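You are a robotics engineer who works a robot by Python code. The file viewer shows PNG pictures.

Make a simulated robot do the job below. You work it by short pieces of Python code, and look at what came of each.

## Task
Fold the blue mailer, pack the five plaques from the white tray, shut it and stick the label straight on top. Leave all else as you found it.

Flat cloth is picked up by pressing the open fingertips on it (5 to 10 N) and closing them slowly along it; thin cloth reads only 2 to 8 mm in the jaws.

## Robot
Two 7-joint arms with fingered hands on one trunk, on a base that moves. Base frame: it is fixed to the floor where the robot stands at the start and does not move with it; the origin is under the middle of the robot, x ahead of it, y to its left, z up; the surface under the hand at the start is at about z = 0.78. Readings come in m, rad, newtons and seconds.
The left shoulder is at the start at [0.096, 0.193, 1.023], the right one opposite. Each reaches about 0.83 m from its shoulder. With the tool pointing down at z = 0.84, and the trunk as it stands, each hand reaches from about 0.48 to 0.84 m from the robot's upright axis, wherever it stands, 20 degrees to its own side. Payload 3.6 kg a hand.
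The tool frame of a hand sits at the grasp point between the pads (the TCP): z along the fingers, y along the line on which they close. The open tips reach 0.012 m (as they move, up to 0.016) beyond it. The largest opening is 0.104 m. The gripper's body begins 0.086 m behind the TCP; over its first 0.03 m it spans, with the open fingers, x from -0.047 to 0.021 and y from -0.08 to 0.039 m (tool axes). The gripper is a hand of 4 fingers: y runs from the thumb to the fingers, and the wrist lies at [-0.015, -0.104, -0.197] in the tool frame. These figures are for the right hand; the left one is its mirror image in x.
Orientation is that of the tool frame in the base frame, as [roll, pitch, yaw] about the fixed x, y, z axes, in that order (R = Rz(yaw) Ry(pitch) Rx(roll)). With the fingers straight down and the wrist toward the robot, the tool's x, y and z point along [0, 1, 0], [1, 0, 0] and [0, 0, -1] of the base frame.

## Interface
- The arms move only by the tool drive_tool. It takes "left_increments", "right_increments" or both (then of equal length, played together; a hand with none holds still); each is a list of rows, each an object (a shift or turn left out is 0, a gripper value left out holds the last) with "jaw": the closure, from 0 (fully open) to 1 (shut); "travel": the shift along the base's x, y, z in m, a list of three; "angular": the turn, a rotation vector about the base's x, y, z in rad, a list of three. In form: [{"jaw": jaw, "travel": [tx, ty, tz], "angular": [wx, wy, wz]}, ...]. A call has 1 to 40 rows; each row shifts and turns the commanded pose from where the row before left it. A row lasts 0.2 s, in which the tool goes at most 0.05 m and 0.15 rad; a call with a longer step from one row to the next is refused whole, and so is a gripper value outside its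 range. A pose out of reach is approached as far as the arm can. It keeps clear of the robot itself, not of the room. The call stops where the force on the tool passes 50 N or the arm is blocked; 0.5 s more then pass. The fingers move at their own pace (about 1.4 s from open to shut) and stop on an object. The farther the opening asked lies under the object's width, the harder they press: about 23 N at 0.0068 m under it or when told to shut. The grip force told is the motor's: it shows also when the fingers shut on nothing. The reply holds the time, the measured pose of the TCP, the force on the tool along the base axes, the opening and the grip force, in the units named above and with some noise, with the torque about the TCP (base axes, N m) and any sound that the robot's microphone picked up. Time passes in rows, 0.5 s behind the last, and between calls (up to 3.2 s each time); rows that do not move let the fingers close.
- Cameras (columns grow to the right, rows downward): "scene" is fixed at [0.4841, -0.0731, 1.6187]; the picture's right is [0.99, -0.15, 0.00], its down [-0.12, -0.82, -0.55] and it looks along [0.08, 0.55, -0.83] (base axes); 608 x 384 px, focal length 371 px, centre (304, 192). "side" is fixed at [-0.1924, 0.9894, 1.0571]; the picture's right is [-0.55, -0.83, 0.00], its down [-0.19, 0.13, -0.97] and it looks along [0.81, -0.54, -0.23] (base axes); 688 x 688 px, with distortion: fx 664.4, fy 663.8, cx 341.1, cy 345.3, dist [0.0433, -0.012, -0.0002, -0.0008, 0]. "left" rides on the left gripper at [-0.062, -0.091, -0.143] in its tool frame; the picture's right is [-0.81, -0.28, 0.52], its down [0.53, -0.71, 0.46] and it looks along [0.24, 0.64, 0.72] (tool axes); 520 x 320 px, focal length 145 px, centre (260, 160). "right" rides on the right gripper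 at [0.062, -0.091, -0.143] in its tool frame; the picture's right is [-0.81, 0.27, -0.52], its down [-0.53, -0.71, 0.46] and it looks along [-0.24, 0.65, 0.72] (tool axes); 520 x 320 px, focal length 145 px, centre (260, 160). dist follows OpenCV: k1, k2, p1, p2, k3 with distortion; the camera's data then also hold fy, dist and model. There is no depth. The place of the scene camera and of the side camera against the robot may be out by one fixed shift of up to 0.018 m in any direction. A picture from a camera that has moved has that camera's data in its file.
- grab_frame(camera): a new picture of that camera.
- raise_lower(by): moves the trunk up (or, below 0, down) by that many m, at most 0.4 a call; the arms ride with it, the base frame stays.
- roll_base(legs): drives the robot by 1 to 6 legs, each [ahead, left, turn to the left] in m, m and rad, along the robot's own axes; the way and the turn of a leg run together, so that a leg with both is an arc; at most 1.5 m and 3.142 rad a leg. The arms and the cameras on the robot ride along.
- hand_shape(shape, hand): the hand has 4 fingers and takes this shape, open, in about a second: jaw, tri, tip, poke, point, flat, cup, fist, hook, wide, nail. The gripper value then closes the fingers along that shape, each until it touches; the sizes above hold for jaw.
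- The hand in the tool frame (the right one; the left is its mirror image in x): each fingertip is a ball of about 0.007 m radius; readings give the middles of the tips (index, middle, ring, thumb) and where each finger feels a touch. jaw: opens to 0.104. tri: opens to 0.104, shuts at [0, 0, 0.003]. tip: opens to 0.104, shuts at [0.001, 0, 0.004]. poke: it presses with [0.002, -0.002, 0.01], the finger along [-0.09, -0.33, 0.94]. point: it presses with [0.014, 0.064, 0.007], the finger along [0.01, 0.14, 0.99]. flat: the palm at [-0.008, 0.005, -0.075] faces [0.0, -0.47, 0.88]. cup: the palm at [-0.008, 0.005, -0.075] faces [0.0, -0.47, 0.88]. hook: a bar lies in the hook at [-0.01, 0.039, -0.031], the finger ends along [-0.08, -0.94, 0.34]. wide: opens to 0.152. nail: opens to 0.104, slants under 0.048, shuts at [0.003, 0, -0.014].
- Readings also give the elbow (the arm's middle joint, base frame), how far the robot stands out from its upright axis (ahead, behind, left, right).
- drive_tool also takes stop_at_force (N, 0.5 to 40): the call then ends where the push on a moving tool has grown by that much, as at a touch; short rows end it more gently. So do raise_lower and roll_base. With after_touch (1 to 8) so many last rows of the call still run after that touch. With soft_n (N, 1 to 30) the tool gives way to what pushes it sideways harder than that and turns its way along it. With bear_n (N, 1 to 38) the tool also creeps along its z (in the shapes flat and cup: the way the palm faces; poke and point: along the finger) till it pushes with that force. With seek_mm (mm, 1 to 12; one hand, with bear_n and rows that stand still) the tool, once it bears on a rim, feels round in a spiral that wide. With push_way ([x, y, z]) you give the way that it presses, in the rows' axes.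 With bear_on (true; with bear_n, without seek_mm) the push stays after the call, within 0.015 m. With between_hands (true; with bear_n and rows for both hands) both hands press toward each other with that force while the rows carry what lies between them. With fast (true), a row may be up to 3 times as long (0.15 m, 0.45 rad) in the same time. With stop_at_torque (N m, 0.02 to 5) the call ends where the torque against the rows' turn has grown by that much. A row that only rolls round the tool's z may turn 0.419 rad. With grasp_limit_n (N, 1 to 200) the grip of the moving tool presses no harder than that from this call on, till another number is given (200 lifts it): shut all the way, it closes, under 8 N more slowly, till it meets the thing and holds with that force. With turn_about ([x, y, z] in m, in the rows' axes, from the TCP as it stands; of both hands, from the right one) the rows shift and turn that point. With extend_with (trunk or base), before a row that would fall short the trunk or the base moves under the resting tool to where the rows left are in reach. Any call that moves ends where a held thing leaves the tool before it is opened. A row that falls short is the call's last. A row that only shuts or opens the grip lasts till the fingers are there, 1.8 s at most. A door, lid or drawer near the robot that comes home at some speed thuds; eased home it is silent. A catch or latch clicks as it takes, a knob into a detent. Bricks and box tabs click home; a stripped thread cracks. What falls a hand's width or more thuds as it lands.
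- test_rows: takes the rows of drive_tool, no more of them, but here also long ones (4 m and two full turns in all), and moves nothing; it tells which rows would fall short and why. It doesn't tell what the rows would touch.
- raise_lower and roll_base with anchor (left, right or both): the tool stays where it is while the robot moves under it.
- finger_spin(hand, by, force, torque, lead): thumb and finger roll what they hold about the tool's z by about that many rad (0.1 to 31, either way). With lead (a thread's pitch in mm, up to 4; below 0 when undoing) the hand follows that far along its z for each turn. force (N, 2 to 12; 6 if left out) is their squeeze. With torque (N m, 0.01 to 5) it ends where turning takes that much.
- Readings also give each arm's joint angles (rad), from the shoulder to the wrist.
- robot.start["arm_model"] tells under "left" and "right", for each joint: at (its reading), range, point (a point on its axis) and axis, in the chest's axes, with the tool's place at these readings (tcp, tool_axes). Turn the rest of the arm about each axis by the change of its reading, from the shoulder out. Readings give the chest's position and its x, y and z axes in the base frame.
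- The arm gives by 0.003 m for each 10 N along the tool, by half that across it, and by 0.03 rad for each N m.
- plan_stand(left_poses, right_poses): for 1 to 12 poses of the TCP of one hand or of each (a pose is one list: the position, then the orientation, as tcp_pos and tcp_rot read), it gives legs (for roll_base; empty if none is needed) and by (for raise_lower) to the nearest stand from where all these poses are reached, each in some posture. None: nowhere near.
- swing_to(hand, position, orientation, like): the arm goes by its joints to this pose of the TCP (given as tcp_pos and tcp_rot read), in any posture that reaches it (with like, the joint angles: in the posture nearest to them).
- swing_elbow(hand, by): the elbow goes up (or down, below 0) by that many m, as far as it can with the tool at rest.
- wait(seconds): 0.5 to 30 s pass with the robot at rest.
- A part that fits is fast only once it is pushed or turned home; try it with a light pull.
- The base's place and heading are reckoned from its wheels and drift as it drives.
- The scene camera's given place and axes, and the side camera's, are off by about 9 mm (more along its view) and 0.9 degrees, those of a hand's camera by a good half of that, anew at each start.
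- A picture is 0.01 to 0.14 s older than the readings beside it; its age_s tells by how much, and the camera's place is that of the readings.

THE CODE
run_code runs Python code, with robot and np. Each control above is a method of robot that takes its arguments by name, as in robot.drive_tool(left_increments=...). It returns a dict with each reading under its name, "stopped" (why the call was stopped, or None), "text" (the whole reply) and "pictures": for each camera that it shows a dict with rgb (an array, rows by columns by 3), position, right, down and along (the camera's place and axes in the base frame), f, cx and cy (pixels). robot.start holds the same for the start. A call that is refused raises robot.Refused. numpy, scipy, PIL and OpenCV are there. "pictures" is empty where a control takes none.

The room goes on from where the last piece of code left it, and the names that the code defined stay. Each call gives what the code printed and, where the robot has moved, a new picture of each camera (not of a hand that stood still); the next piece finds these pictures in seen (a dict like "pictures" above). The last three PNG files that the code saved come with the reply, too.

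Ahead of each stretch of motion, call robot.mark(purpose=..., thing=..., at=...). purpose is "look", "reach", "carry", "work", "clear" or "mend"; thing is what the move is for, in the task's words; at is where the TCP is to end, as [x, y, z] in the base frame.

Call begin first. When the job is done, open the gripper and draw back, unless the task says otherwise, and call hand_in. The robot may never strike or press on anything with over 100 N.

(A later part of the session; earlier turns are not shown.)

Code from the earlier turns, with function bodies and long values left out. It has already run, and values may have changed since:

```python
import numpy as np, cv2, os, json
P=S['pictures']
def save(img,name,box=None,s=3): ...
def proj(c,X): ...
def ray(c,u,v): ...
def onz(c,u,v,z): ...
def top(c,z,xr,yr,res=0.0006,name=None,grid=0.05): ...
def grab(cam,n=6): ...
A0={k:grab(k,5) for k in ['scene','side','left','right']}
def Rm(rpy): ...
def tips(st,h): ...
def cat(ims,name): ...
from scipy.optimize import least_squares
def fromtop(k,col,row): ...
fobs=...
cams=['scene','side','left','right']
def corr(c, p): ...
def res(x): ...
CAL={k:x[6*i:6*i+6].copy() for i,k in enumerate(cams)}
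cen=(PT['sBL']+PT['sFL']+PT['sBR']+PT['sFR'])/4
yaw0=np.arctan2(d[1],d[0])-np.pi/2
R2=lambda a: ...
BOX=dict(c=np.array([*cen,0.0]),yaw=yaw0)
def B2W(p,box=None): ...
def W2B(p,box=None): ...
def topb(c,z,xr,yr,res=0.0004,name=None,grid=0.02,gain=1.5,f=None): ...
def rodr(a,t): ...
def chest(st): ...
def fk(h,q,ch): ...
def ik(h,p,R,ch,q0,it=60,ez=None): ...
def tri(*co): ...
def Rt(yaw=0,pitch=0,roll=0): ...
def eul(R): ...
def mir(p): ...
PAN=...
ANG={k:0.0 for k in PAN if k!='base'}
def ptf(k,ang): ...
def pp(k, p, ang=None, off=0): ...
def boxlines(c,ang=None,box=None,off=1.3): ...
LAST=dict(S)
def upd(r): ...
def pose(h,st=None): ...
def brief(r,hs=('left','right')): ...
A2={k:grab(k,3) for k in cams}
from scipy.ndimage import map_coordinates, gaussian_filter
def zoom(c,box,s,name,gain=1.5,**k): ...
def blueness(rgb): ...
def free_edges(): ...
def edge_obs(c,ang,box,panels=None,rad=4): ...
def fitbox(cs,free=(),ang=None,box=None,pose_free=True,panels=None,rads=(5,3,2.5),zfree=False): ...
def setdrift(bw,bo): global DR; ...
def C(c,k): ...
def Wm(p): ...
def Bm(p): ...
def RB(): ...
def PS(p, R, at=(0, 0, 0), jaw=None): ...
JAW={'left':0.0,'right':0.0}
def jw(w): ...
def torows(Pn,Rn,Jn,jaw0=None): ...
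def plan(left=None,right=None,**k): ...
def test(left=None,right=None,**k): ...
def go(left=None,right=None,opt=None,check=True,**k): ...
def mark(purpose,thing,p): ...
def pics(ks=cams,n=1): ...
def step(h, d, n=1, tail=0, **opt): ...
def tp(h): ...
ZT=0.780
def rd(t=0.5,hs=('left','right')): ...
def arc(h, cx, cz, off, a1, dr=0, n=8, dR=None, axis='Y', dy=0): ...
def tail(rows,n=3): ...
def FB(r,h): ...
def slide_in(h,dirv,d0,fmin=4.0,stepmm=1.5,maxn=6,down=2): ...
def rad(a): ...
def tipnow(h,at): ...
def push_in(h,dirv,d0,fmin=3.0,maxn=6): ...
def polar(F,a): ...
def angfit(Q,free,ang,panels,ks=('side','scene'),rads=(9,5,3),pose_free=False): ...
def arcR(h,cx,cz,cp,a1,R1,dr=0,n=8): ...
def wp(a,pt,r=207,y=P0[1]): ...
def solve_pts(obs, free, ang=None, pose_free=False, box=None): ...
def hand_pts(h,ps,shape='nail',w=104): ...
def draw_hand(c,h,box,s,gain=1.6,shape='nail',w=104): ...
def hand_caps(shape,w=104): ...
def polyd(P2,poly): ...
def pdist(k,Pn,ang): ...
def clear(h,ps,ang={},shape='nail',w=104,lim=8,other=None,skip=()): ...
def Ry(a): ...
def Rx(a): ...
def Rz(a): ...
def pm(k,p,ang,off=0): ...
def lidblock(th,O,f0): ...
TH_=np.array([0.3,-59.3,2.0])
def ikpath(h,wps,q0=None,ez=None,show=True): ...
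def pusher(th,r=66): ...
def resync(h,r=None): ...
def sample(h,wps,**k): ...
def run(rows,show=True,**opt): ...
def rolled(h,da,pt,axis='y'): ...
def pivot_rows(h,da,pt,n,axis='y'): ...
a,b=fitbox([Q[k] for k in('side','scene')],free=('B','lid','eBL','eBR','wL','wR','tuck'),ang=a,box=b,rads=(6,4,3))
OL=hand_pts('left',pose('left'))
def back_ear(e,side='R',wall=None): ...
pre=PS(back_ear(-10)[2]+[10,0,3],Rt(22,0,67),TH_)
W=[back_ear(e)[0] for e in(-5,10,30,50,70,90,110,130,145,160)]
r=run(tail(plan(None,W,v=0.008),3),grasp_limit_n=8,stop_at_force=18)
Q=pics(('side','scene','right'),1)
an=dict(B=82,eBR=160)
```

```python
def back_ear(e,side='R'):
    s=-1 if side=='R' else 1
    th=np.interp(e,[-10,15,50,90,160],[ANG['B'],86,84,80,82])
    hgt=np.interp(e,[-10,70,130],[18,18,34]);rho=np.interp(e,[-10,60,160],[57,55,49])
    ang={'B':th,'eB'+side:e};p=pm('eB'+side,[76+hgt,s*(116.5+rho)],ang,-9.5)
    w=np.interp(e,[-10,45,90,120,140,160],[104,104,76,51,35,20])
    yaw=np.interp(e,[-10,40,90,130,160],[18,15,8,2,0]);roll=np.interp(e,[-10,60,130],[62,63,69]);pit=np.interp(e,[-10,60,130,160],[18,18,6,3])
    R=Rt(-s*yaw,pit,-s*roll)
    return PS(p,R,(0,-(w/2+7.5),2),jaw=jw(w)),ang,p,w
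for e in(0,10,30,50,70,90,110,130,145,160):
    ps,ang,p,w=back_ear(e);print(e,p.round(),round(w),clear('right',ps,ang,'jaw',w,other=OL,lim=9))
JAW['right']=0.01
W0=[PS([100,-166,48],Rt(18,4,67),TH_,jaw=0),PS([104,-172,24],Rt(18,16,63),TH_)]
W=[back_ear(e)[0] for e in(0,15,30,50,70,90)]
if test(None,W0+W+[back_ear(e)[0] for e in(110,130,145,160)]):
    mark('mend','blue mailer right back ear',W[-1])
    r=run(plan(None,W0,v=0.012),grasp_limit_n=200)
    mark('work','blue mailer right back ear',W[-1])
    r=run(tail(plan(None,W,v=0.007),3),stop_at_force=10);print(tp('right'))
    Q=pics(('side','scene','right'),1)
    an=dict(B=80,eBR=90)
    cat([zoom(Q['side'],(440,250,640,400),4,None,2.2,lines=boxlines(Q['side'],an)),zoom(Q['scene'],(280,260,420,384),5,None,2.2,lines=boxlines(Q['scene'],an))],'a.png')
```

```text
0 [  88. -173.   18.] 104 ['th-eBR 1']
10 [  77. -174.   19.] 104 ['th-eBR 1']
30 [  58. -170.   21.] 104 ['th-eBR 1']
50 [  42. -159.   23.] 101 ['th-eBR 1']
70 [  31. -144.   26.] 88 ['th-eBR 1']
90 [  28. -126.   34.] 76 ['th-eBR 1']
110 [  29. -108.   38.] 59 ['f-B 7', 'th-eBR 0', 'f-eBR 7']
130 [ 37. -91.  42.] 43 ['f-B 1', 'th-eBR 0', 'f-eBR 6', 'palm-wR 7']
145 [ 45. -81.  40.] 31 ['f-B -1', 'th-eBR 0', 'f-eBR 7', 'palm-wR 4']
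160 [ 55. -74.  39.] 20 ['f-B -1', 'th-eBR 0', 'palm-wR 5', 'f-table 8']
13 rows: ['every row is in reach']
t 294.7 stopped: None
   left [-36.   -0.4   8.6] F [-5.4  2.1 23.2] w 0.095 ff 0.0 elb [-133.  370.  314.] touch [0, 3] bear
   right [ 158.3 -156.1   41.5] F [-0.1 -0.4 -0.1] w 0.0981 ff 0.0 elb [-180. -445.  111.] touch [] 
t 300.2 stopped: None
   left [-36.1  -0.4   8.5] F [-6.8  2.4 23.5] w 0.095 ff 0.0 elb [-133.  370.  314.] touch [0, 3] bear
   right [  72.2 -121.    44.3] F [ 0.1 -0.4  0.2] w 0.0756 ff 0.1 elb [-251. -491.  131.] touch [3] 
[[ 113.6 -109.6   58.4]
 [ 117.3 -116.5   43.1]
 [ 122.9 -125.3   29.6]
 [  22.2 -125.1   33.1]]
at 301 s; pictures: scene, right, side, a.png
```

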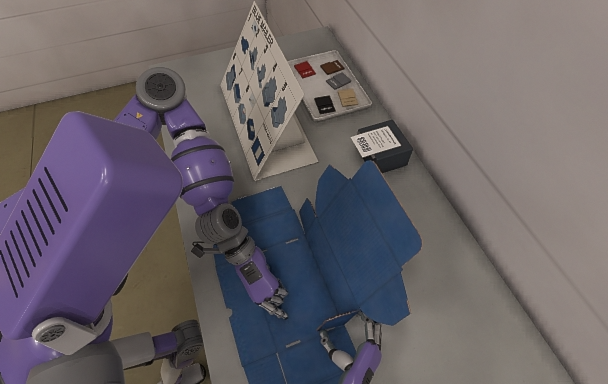

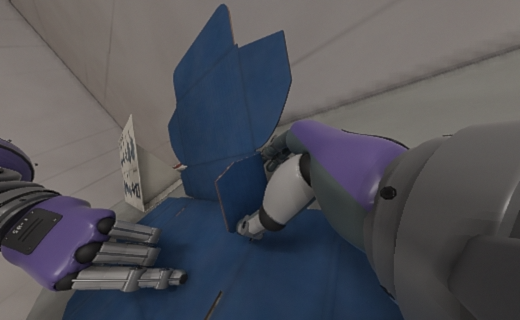

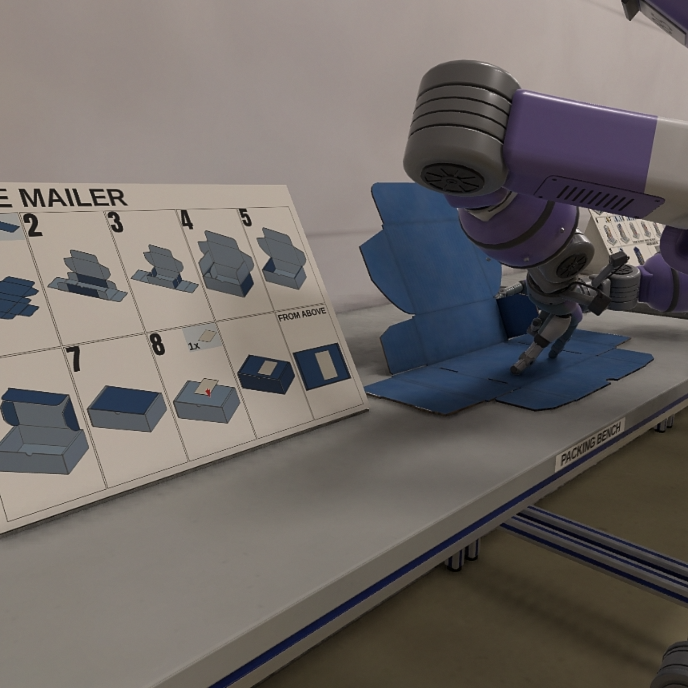

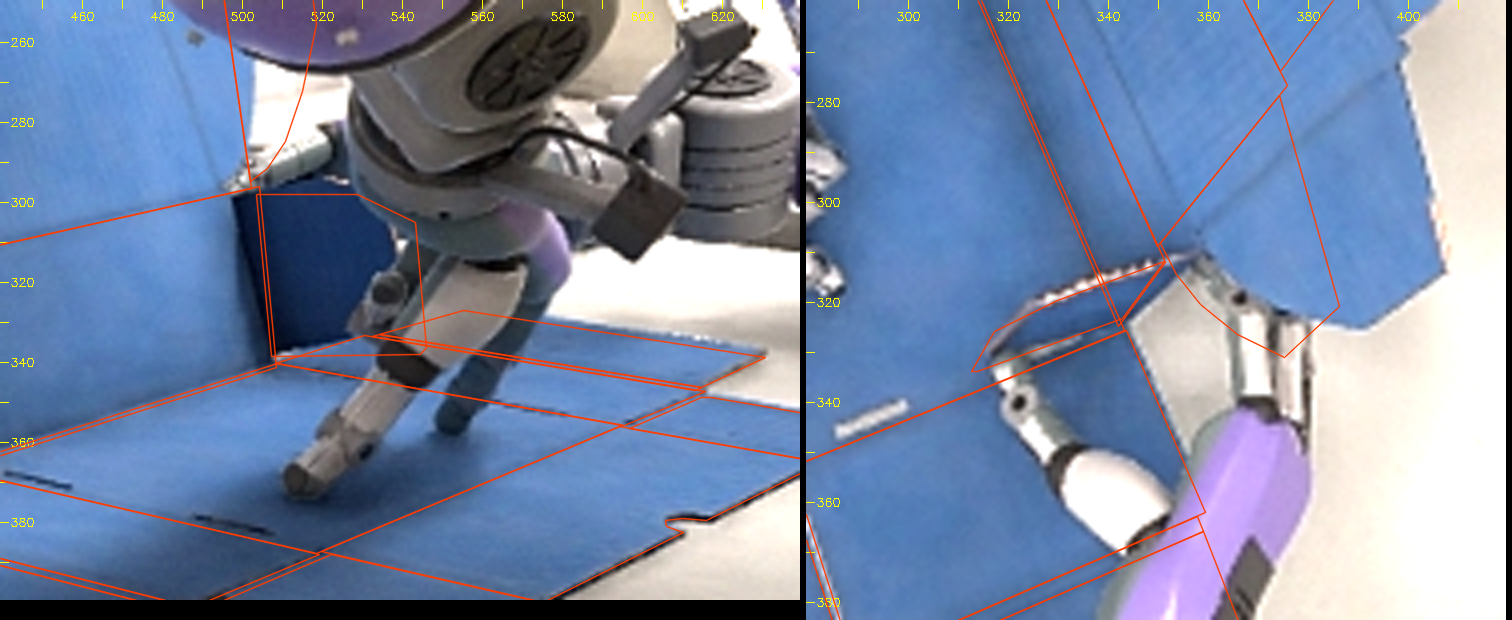

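```python
def sh(ps,d): return (ps[0]+RB()@np.array(d,float)/1000,ps[1],ps[2] if len(ps)>2 else None)
W=[sh(back_ear(e)[0],[2,0,1]) for e in(110,130,145,160)]
mark('work','blue mailer right back ear',W[-1])
r=run(tail(plan(None,W,v=0.006),3),stop_at_force=12,grasp_limit_n=12);print(tp('right'))
Q=pics(('side','scene','right'),1)
an=dict(B=82,eBR=160)
cat([zoom(Q['right'],(150,90,330,290),4,None,2.5,lines=boxlines(Q['right'],an)),zoom(Q['scene'],(280,260,420,384),6,None,2.2,lines=boxlines(Q['scene'],an))],'a.png')
```

```text
t 305.1 stopped: None
   left [-32.1   0.4  10.9] F [-3.5  2.1 23.9] w 0.0952 ff 0.2 elb [-134.  367.  313.] touch [0, 3] bear
   right [ 75.1 -74.9  41.7] F [ 1.4 -2.8  0.8] w 0.0175 ff 1.4 elb [-193. -485.  188.] touch [1, 2, 3] 
[[ 90.4 -70.3  47. ]
 [ 90.9 -75.7  31.5]
 [ 91.7 -82.9  17.1]
 [ 62.8 -72.3  41.6]]
at 306 s; pictures: scene, right, side, a.png
```

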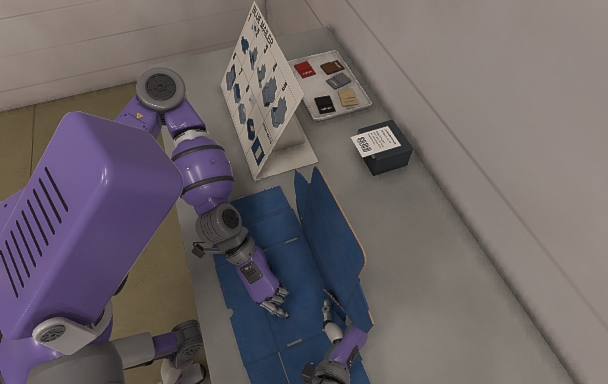

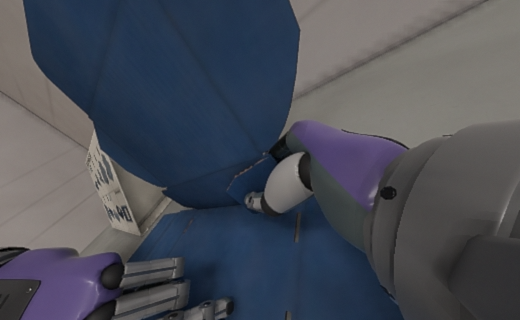

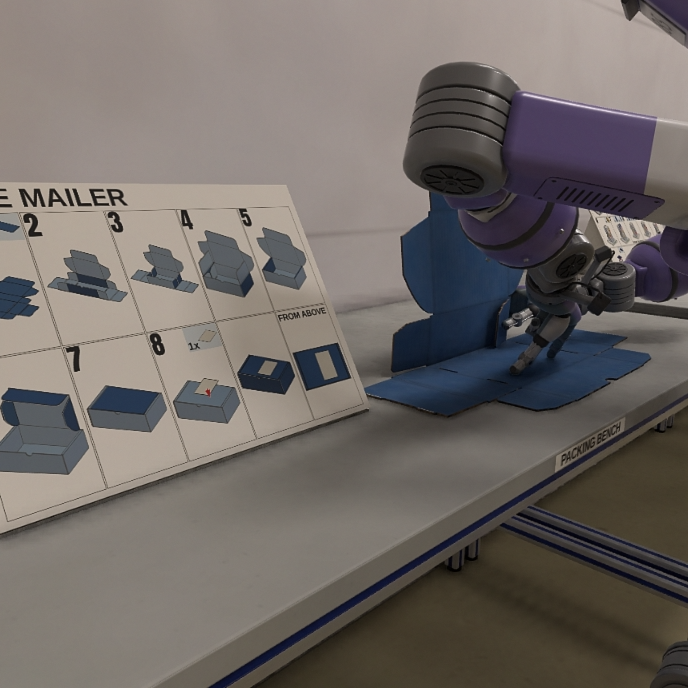

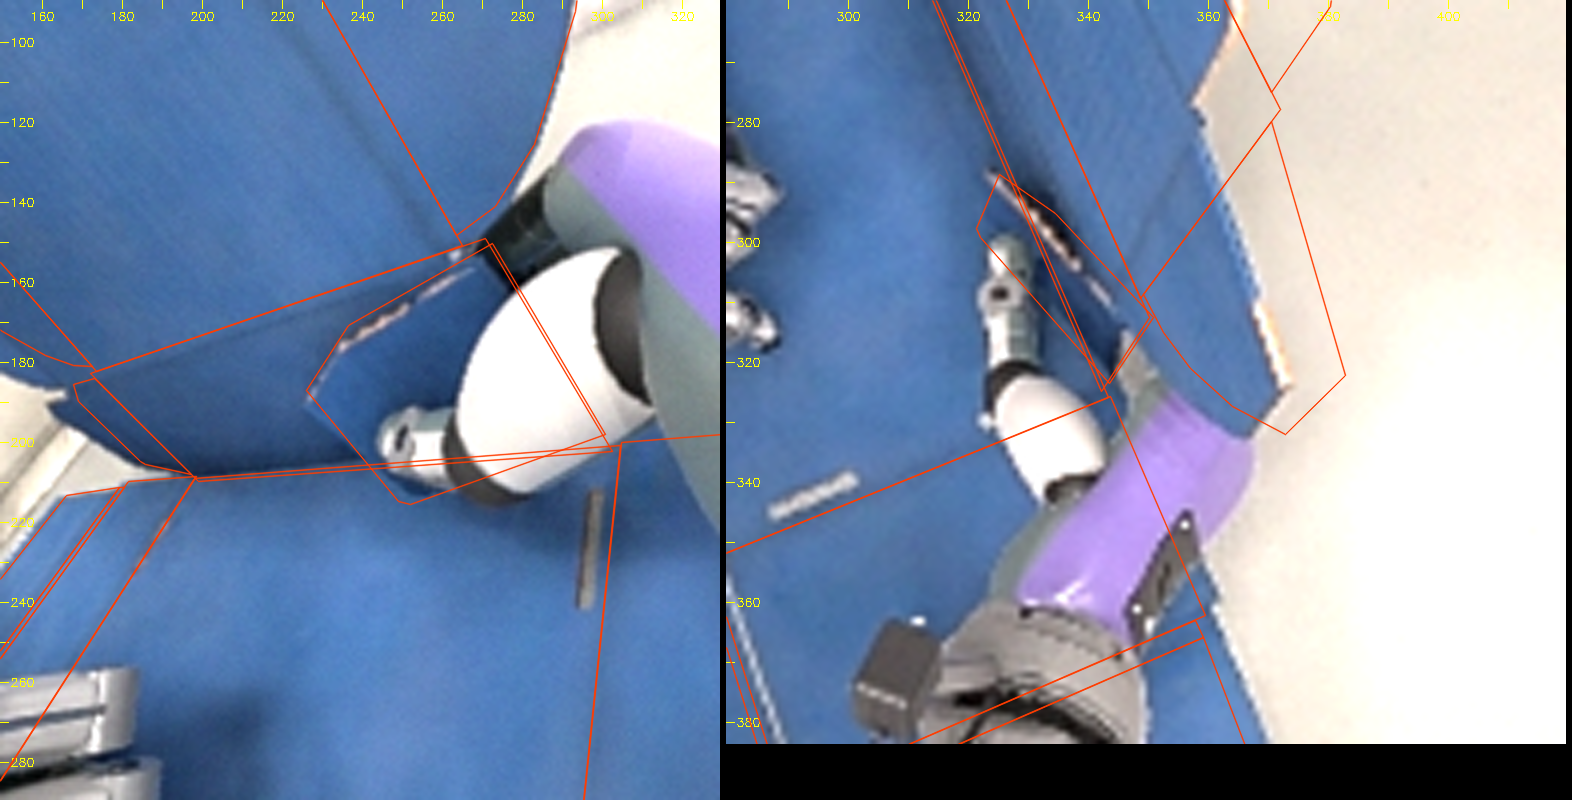

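```python
W=[sh(back_ear(e)[0],[2,0,2]) for e in(140,120,100)]+[PS([26,-150,42],Rt(8,8,66),(0,-47,2),jaw=jw(80)),PS([20,-200,70],Rt(12,8,60),(0,-47,2))]
mark('clear','blue mailer right back ear',W[-1])
r=run(plan(None,W,v=0.012),grasp_limit_n=200)
Q=pics(cams,1)
a,b=fitbox([Q[k] for k in('side','scene')],free=('B','lid'),panels=[k for k in PAN if k!='eBR'])
an={**a,'eBR':85}
cat([zoom(Q['right'],(130,60,330,290),4,None,2.5,lines=boxlines(Q['right'],an,b)),zoom(Q['scene'],(280,260,420,384),6,None,2.2,lines=boxlines(Q['scene'],an,b))],'a.png')
```

```text
t 309.8 stopped: None
   left [-32.3   0.4  10.8] F [-2.6  2.3 23.5] w 0.0946 ff 0.1 elb [-132.  369.  310.] touch [0, 3] bear
   right [  67.3 -191.5   78.2] F [-1.3 -0.   0.1] w 0.0818 ff 0.1 elb [-271. -516.  179.] touch [] 
fit n [136, 197] rms 0.85 dxy,yaw,z [1.62 2.36 1.04 0.  ] {'B': np.float64(78.1), 'lid': np.float64(-6.8)}
at 311 s; pictures: scene, right, side, a.png
```

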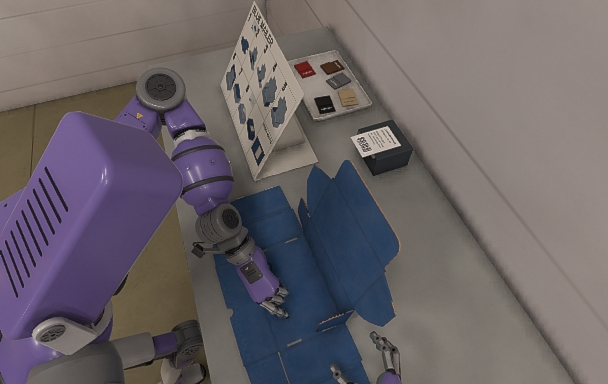

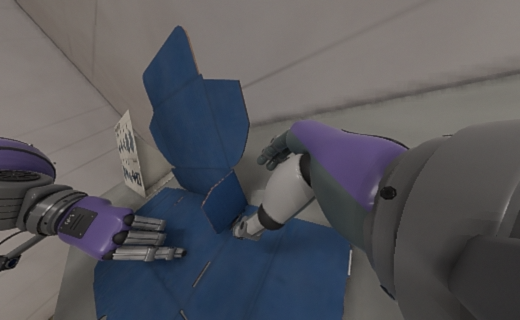

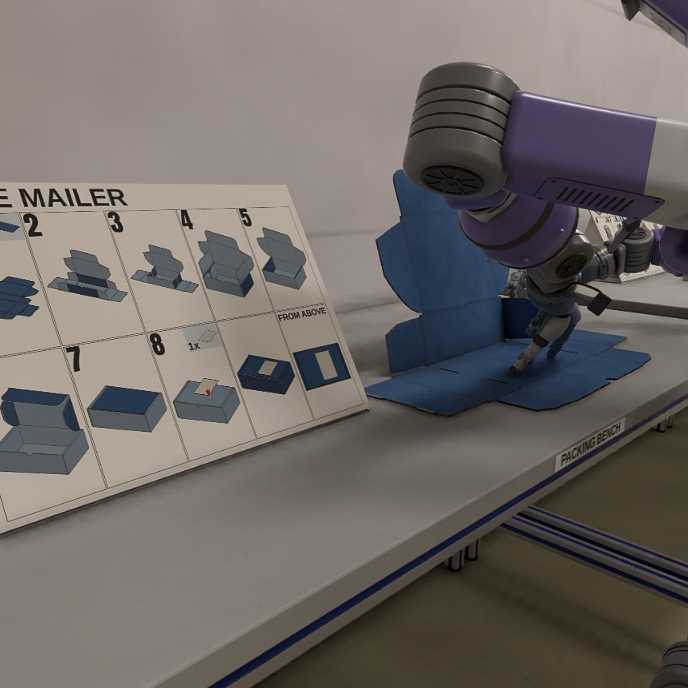

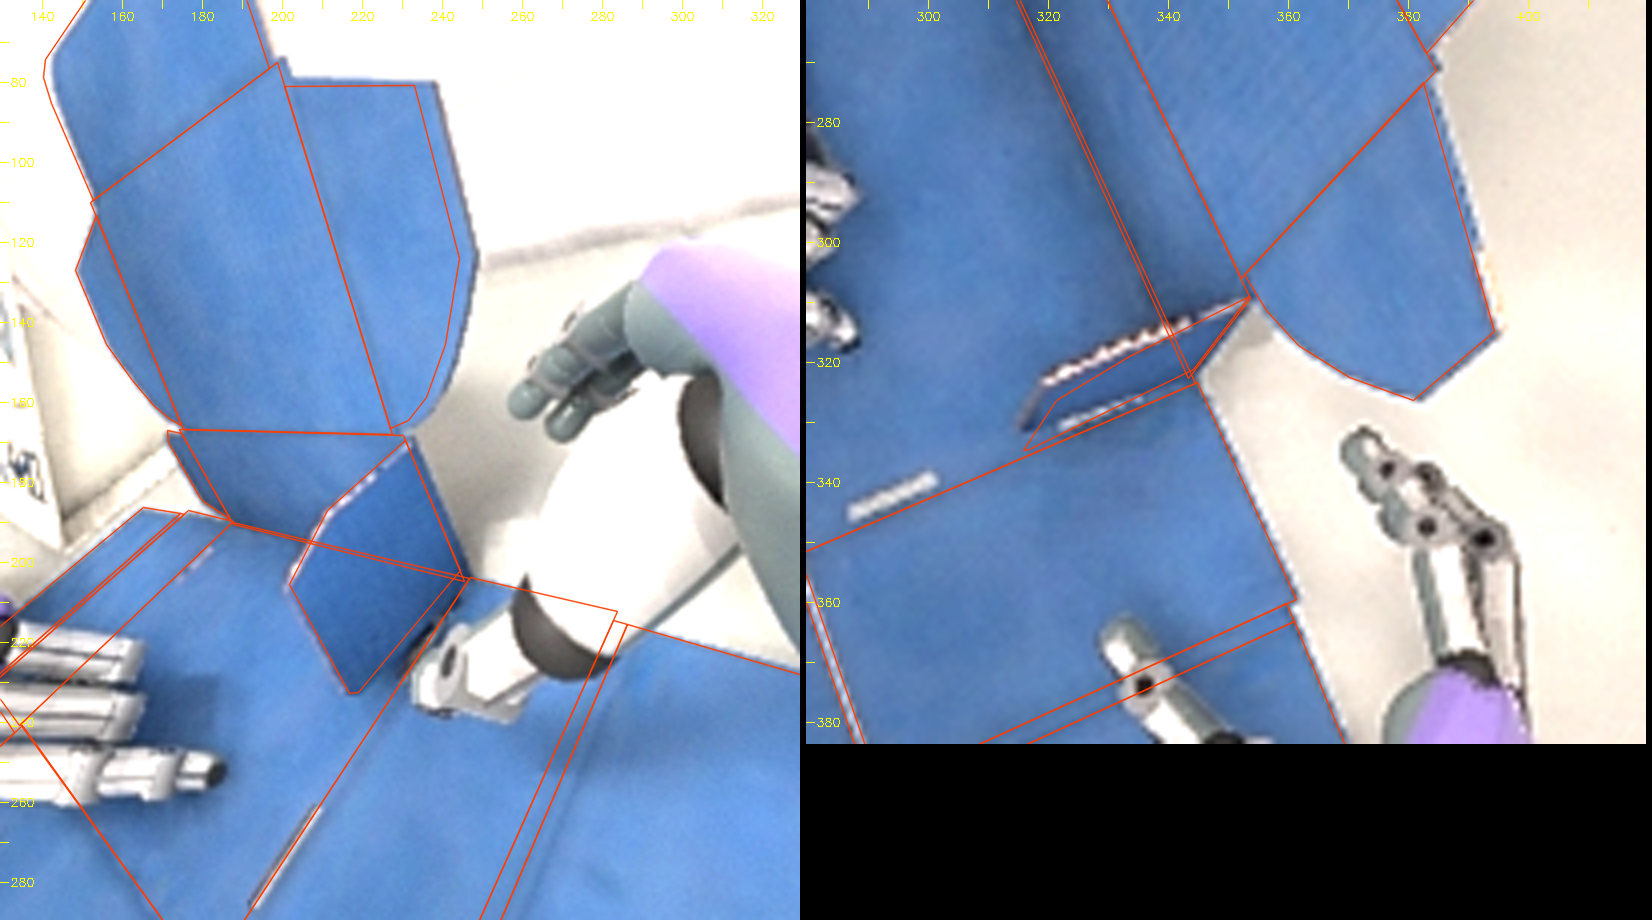

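```python
BOX.update(b);ANG.update(B=78,lid=-6,eBR=90)
sc=Q['scene'];im=sc['rgb'].astype(float)
pts=[]
for v in range(290,380,8):
    g=im[v,170:215,2]-im[v,170:215,0]*0.8;i=np.argmax(np.diff(gaussian_filter(g,0.8)));pts.append(Bm(onz(sc,170+i+0.5,v,ZT)))
pts=np.array(pts);print(pts[:,:2].round());co=np.polyfit(pts[:,1],pts[:,0],1);print(co)
im0=A0['scene']['rgb'].astype(float);sc0=C(A0['scene'],'scene');pts=[]
for v in range(170,330,12):
    g=im0[v,160:205,2]-im0[v,160:205,0]*0.8;i=np.argmax(np.diff(gaussian_filter(g,0.8)));pts.append(Bm(onz(sc0,160+i+0.5,v,ZT)))
pts=np.array(pts);print(pts[:,:2].round());co=np.polyfit(pts[:,1],pts[:,0],1);print(co)
print('robot in box frame',Bm([*LAST['robot x, y, heading'][:2],ZT]).round(),np.degrees(LAST['robot x, y, heading'][2]-BOX['yaw']))
print('divider',Bm(onz(Q['side'],470,289,ZT)).round(),Bm(onz(Q['side'],640,312,ZT)).round())
HL=PS([22,45,9.6],Rt(-90),(0,0,2.5));print(clear('left',HL,dict(F=143),lim=15,skip=('base',)))
```

```text
[[-215.   81.]
 [-215.   61.]
 [-217.   42.]
 [-217.   23.]
 [-216.    4.]
 [-218.  -13.]
 [-220.  -30.]
 [-220.  -48.]
 [-222.  -64.]
 [-222.  -81.]
 [-222.  -97.]
 [-223. -113.]]
[ 4.55961387e-02 -2.17966145e+02]
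[[-201.  452.]
 [-201.  407.]
 [-204.  365.]
 [-206.  324.]
 [-206.  285.]
 [-208.  248.]
 [-211.  212.]
 [-211.  177.]
 [-213.  144.]
 [-213.  112.]
 [-215.   81.]
 [-217.   52.]
 [-217.   23.]
 [-218.   -4.]]
[ 3.96576464e-02 -2.18099154e+02]
robot in box frame [-454.  -22.   -0.] 1.6638895719531968
divider [ 444. -594.   -0.] [   6. -565.   -0.]
['th-sL 9', 'idx-table 2']
at 311 s; pictures: none, as the robot has not moved
```

```python
pl=pose('left')
L=[(pl[0]+[0,0,0.016],pl[1],None),PS([22,45,24],Rt(-90),(0,0,2.5)),PS([22,45,13],Rt(-90),(0,0,2.5))]
Rr=[PS([25,-250,130],Rt(25,25,35)),PS([0,-270,120],Rt(45,55),jaw=jw(60))]
mark('reach','blue mailer base',L[-1])
r=go(L,Rr,v=0.02);print(tp('left'))
mark('carry','blue mailer',Wm([-72,17,12]))
r=step('left',[0,0,-3],2,tail=7,bear_n=14,push_way=[0,0,-1]);print(tp('left'))
v=RB()@np.array([-94,-28,0])/1000;s=np.diff(0.5-0.5*np.cos(np.linspace(0,np.pi,15)))
rows={'left_increments':[dict(travel=(v*k).tolist()) for k in s]}
t=robot.test_rows(**rows)['text'].split('\n')[0];print(t)
if 'every' in t:
    r=run(tail(rows,2),bear_n=14,bear_on=True,push_way=[0,0,-1]);print(tp('left'))
    Q=pics(cams,1)
    b0=dict(c=BOX['c']+v,yaw=BOX['yaw'])
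    a,b=fitbox([Q[k] for k in('side','scene')],box=b0,free=('B','lid'),rads=(8,4,3))
    for k in('left','right'):fitbox([Q[k]],ang=a,box=b)
    cat([zoom(Q['side'],(380,130,688,460),3,None,1.8,lines=boxlines(Q['side'],a,b)),zoom(Q['scene'],(160,150,400,384),3.5,None,1.8,lines=boxlines(Q['scene'],a,b))],'b.png')
```

```text
14 rows: ['every row is in reach']
t 315.9 stopped: None
   left [22.7 47.9 13.3] F [ 0.6 -1.1  2.8] w 0.0962 ff 0.0 elb [-123.  369.  301.] touch [0] 
   right [-2.000e-01 -2.710e+02  1.204e+02] F [-0.3 -0.   0.4] w 0.0611 ff 0.0 elb [-426. -502.  153.] touch [] 
[[ 22.6 -10.2   7.6]
 [ 32.7  49.8  60.3]
 [ 47.8  52.5  68.1]
 [ 22.7 106.9  15. ]]
  !! left off its command by [-0.2  0.3  4. ]
t 318.4 stopped: None
   left [22.1 48.3 10.2] F [-1.3  2.5 13.5] w 0.0942 ff 0.0 elb [-124.  369.  296.] touch [0, 3] 
   right [  -1.8 -269.2  120.8] F [ 0.1 -0.1  0.2] w 0.0611 ff 0.1 elb [-426. -502.  153.] touch [] 
[[ 22.2 -10.1   7.8]
 [ 31.9  51.2  57.1]
 [ 47.   54.1  65. ]
 [ 20.7 106.8  10.4]]
every row is in reach
  !! left off its command by [0.8 0.2 4.3]
t 322.4 stopped: None
   left [-70.1  19.8   9.6] F [ 5.   1.3 14.4] w 0.0942 ff 0.0 elb [-132.  368.  330.] touch [0, 3] bear
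   right [  -1.4 -269.4  120.6] F [ 0.   0.2 -0.2] w 0.0611 ff 0.1 elb [-426. -502.  153.] touch [] 
[[-70.7 -40.3   7.7]
 [-60.6  22.4  56.6]
 [-45.6  25.5  64.5]
 [-71.9  77.5   9.9]]
fit n [105, 145] rms 0.80 dxy,yaw,z [ 7.69  1.6  -0.01  0.  ] {'B': np.float64(75.9), 'lid': np.float64(-6.6)}
fit n [126] rms 0.62 dxy,yaw,z [ 0.94  0.54  0.16 -0.  ] {}
fit n [141] rms 0.96 dxy,yaw,z [ 1.1  -8.67 -0.05 -0.  ] {}
at 324 s; pictures: scene, right, left, side, b.png
```

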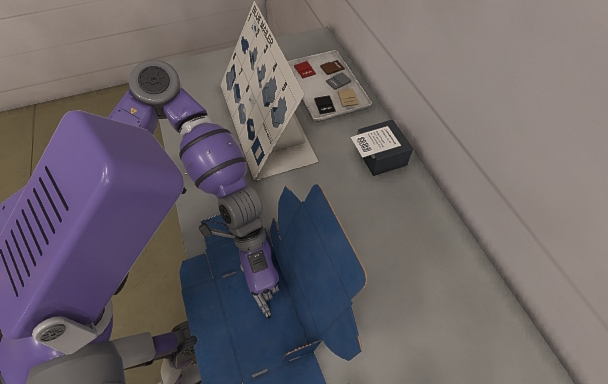

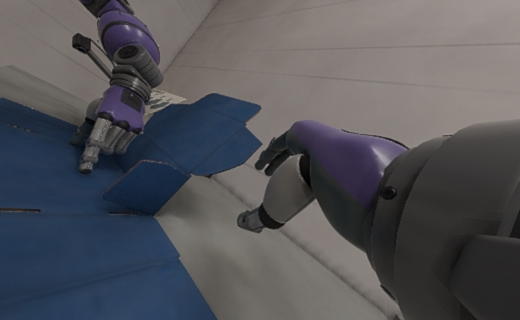

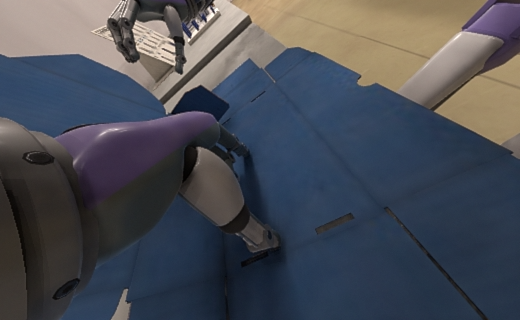

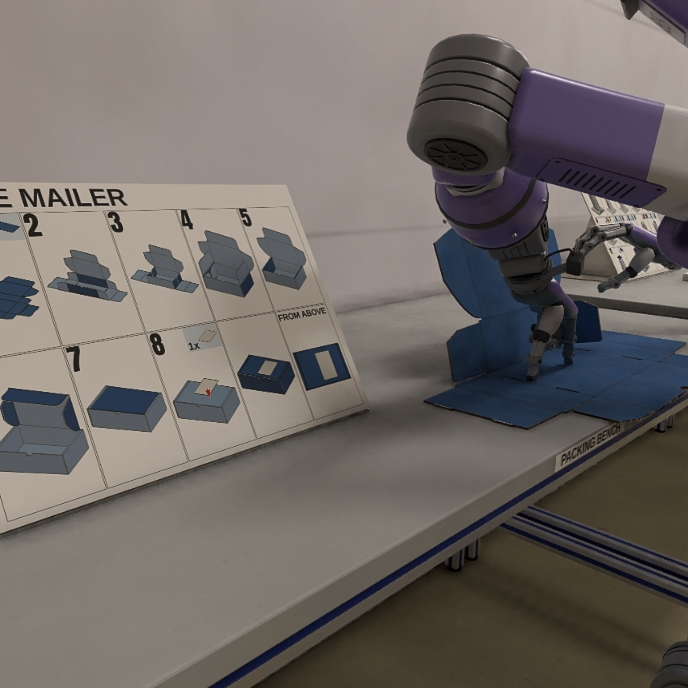

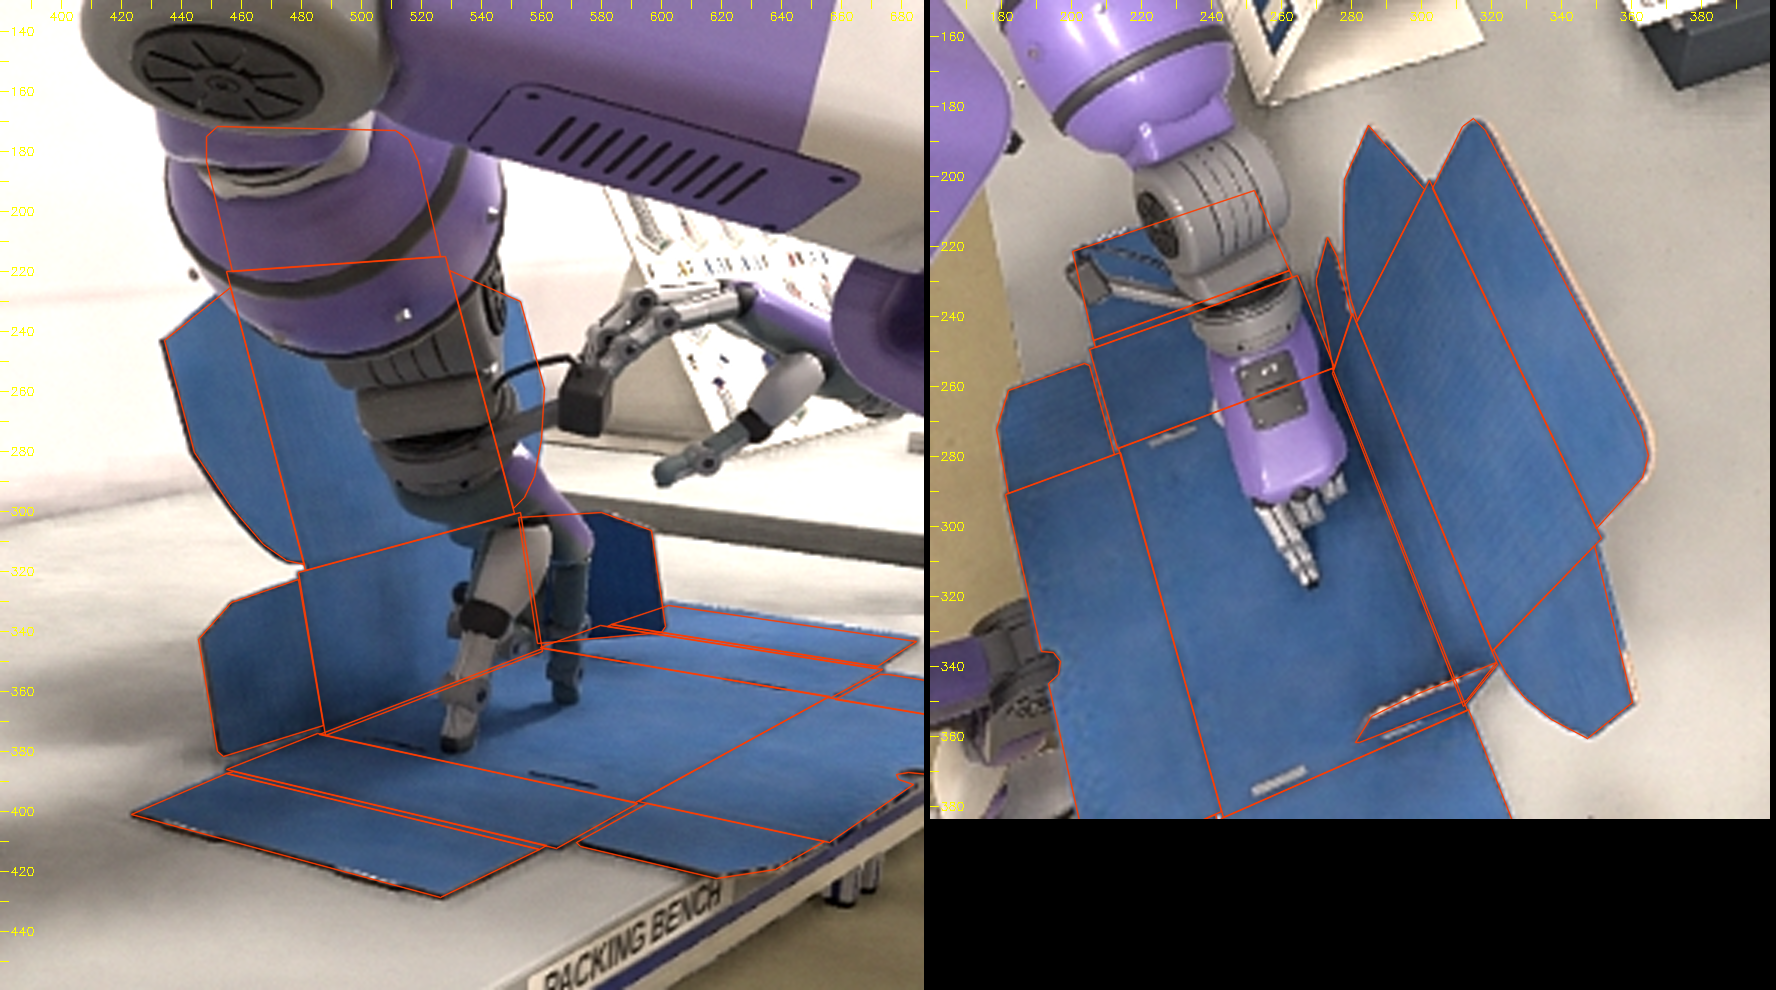

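```python
BOX.update(b);ANG.update(a)
def world_of(bo):
    R,t=DR;return dict(c=R.T@(bo['c']-t),yaw=bo['yaw']-np.arctan2(R[1,0],R[0,0]))
mark('reach','blue mailer front wall',Wm([-120,-240,120]))
r=upd(robot.roll_base(legs=[[-0.195,0,0]],anchor='left'));brief(r);print(r['robot x, y, heading'],r.get('left_still pressing with'))
for h in('left','right'):resync(h,r)
Q=pics(cams,2)
aw,bw=fitbox([Q[k] for k in('side','scene')],free=('B','lid'),rads=(8,4,3))
for k in('left','right'):fitbox([Q[k]],ang=aw,box=bw,panels=[k for k in PAN if k!='eBR'])
cat([zoom(Q['right'],(0,0,330,320),3,None,2.2,lines=boxlines(Q['right'],aw,bw)),zoom(Q['left'],(190,0,520,320),3,None,1.8,lines=boxlines(Q['left'],aw,bw))],'b.png')
```

```text
stopped: None t 328.4
  left B [16.4 47.3  9.9] F [0.6, 0.9, 13.8] w 0.094 ff 0.1 elb [0.1747, 0.4823, 1.0626] left_touch: [[-0.0001, 0.0619, 0.0064], None, None, [-0.0033, -0.06, 0.009]]
  right B [ -62.  -246.9  120.7] F [0.8, 0.4, 0.9] w 0.0611 ff 0.0 elb [0.0462, -0.4048, 0.9367]
[-0.0904, 0.0516, 0.263] 14
fit n [126, 123] rms 0.84 dxy,yaw,z [-0.57  0.08 -0.2   0.  ] {'B': np.float64(76.1), 'lid': np.float64(-6.9)}
fit n [108] rms 0.65 dxy,yaw,z [ 0.11  1.17 -0.01 -0.  ] {}
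fit n [159] rms 0.85 dxy,yaw,z [-2.05 -9.84 -0.49 -0.  ] {}
at 331 s; pictures: scene, right, side, b.png
```

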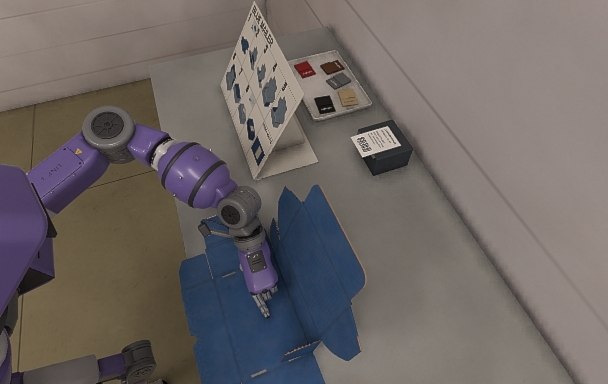

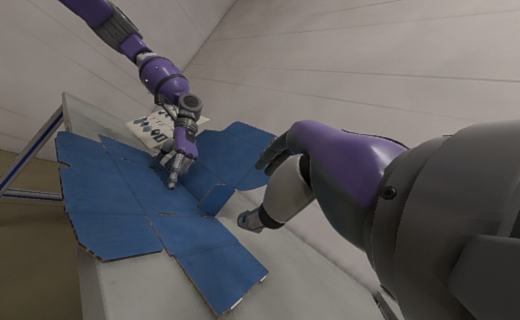

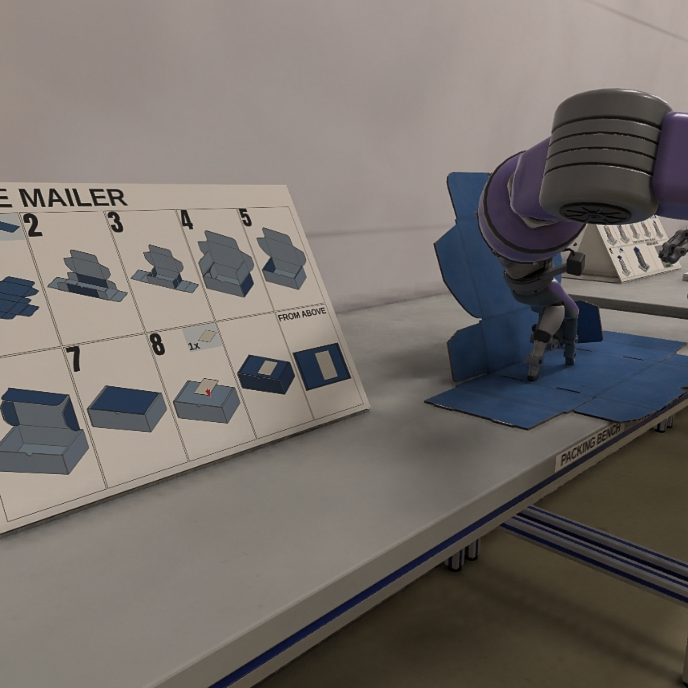

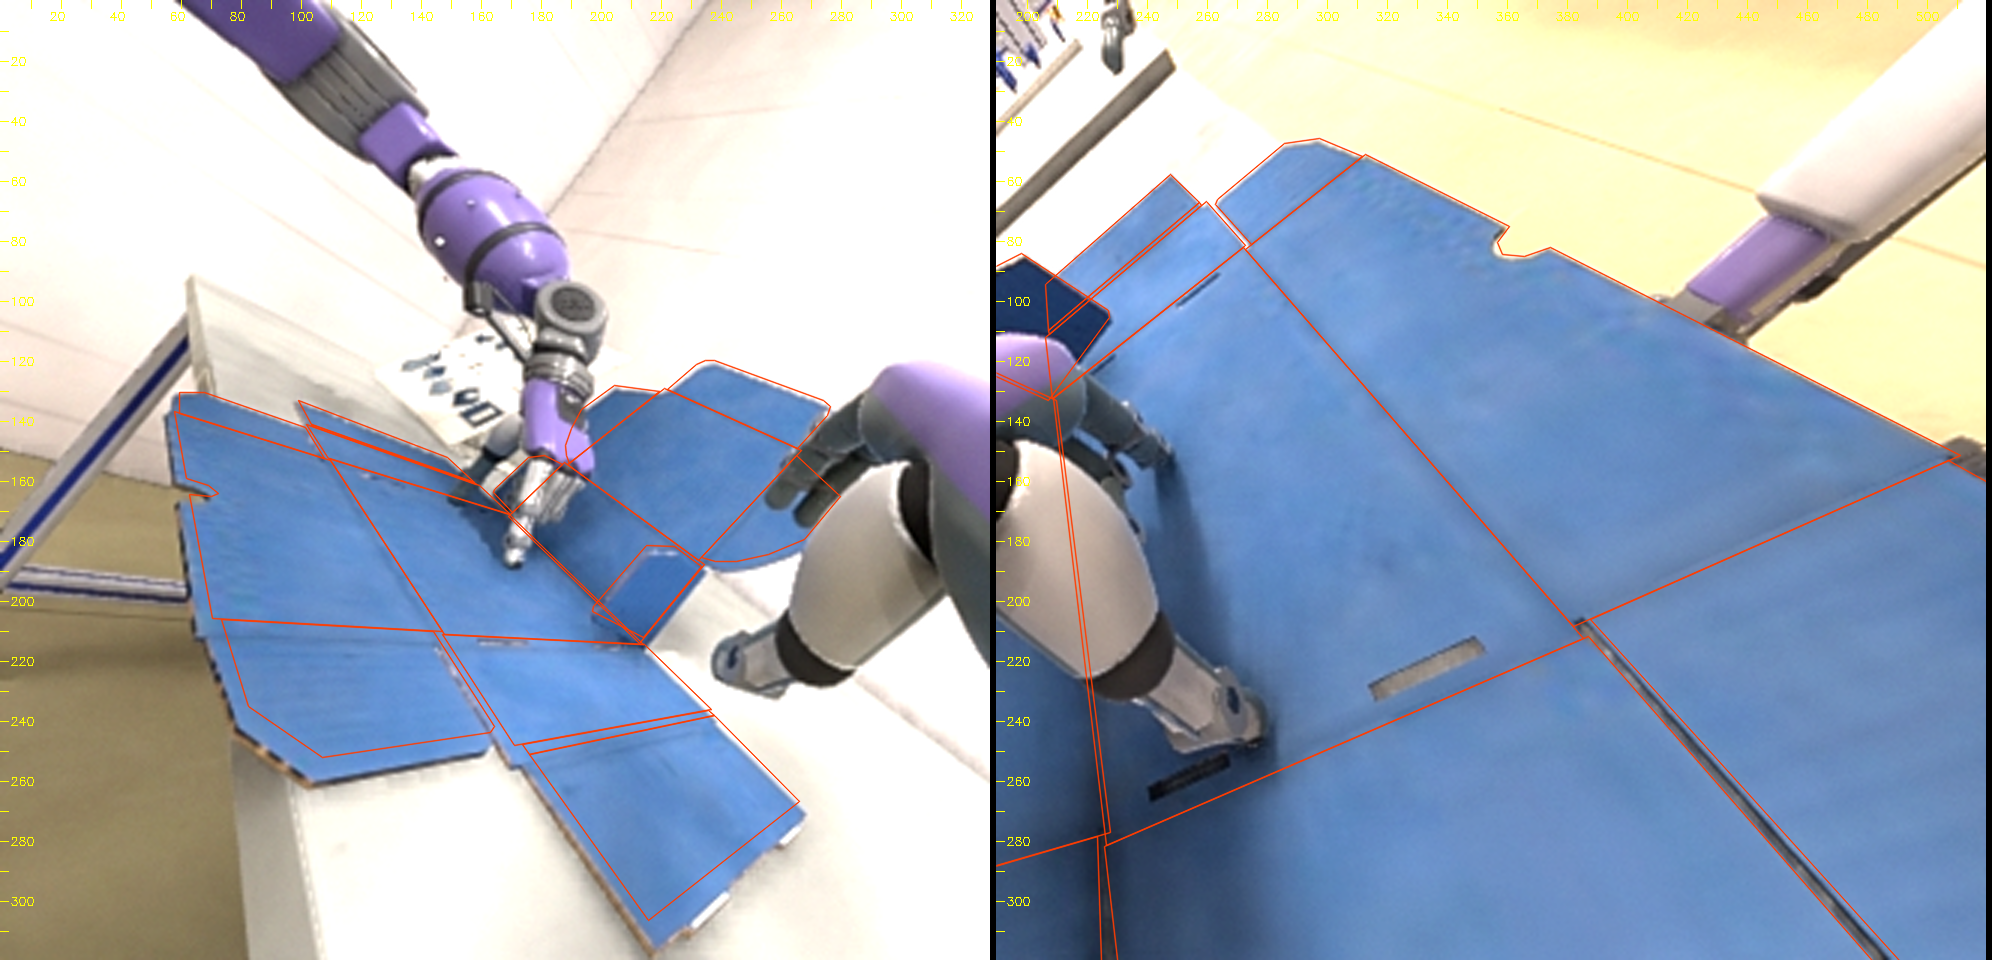

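```python
print(r['text'][-700:])
r=rd(0.5);print(r['robot x, y, heading'])
BOX.update(bw);ANG.update(aw)
rawR=grab('right',3)
Z0={k:0.0 for k in ANG}
b_init=dict(c=np.array([*cen,0.0])+[-0.0003,0.0005,0],yaw=yaw0+np.radians(0.04))
_,bA2=fitbox([corr(A2['left'],CAL['left'])],ang=Z0,box=dict(c=b_init['c']+[-0.002,-0.002,0],yaw=b_init['yaw']-0.005))
views=[(A0['right'],Z0,b_init,None),(A2['right'],Z0,bA2,None),(rawR,dict(ANG),dict(BOX),[k for k in PAN if k!='eBR'])]
p=CAL['right'].copy()
for rad_ in(9,5,3,2.5):
    O=[edge_obs(corr(c,p),a,b,pn,rad_) for c,a,b,pn in views]
    def f(x):
        r_=[]
        for (c,a,b,pn),o in zip(views,O):
            cc=corr(c,x)
            for k in set(e[0] for e in o):
                e=[q for q in o if q[0]==k];Pp=np.array([q[1] for q in e]);U=np.array([q[3] for q in e]);N=np.array([q[4] for q in e])
                r_+=list(np.maximum(*[((proj(cc,B2W(pp(k,Pp,a,off),b))-U)*N).sum(1) for off in(1.3,-1.3)]))
        for k,X,u,s in fobs:
            if k=='right':r_+=list((proj(corr(P['right'],x),X)[0]-u)/s*2)
        return np.r_[r_,x[:3]/0.005,x[3:]/0.008]
    s=least_squares(f,p,loss='soft_l1',f_scale=0.7);p=s.x;print([len(o) for o in O],p.round(4),np.sqrt(np.mean(s.fun**2)).round(2))
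for c,a,b,pn in views: fitbox([corr(c,p)],ang=a,box=b,panels=pn,zfree=True)
print(CAL['right'].round(4))
```

```text
0.08, 0.9007]
right_tcp_rot: [2.176, -0.005, 2.594]
right_force: [0.8, 0.4, 0.9]
right_moment: [0.0, 0.04, -0.03]
right_gripper_width: 0.0611
right_finger_force: 0.0
right_shape: jaw
right_fingertips: [[0.0068, 0.0372, 0.0037], [-0.0115, 0.0363, 0.004], [-0.0274, 0.0377, -0.0001], [0.0001, -0.0382, 0.0031]]
right_joint angles: [2.873, 2.032, -2.389, 2.208, 2.876, -0.469, -1.634]
right_elbow: [0.0462, -0.4048, 0.9367]
trunk travel left (down, up): [-0.255, 0.282]
robot x, y, heading: [-0.0904, 0.0516, 0.263]
stands out: [0.603, 0.291, 0.417, 0.551]
chest position: [-0.0161, 0.0763, 1.04]
chest axes: [[0.7762, 0.2093, -0.5947], [-0.2604, 0.9655, 0.0], [0.5742, 0.1549, 0.8039]]
cut short: leg 1
stopped: None t 333.5
  left B [16.  47.4  9.8] F [1.9, 0.9, 14.1] w 0.0935 ff 0.0 elb [0.1747, 0.4823, 1.0626] left_touch: [[0.0004, 0.0612, 0.0057], None, None, [-0.0035, -0.0605, 0.0083]]
  right B [ -62.2 -246.9  120.8] F [1.0, 0.6, -0.2] w 0.0611 ff 0.0 elb [0.0446, -0.4044, 0.9345]
{'left_mean force': [1.78, 0.38, 14.43], 'right_mean force': [0.22, 0.08, 0.07]}
[-0.0904, 0.0516, 0.263]
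fit n [182] rms 0.42 dxy,yaw,z [ 0.89  0.13 -0.06  0.  ] {}
[194, 171, 142] [ 0.002  -0.0005  0.0008 -0.0008  0.0051 -0.002 ] 1.22
[203, 173, 156] [ 0.0021 -0.0003  0.0009 -0.0003  0.0051 -0.0019] 1.1
[211, 181, 143] [ 0.0028  0.001   0.0004  0.0009  0.0048 -0.0007] 0.82
[214, 183, 141] [ 0.0027  0.001   0.0001  0.001   0.0053 -0.0009] 0.81
fit n [215] rms 0.29 dxy,yaw,z [1.11 0.07 0.06 0.55] {}
fit n [185] rms 0.34 dxy,yaw,z [ 0.58 -0.97  0.1   0.03] {}
fit n [159] rms 0.53 dxy,yaw,z [ 0.27 -5.46  0.06 -2.17] {}
[ 0.0044  0.0008 -0.0019 -0.0012  0.0034 -0.0004]
at 335 s; pictures: scene, side
```

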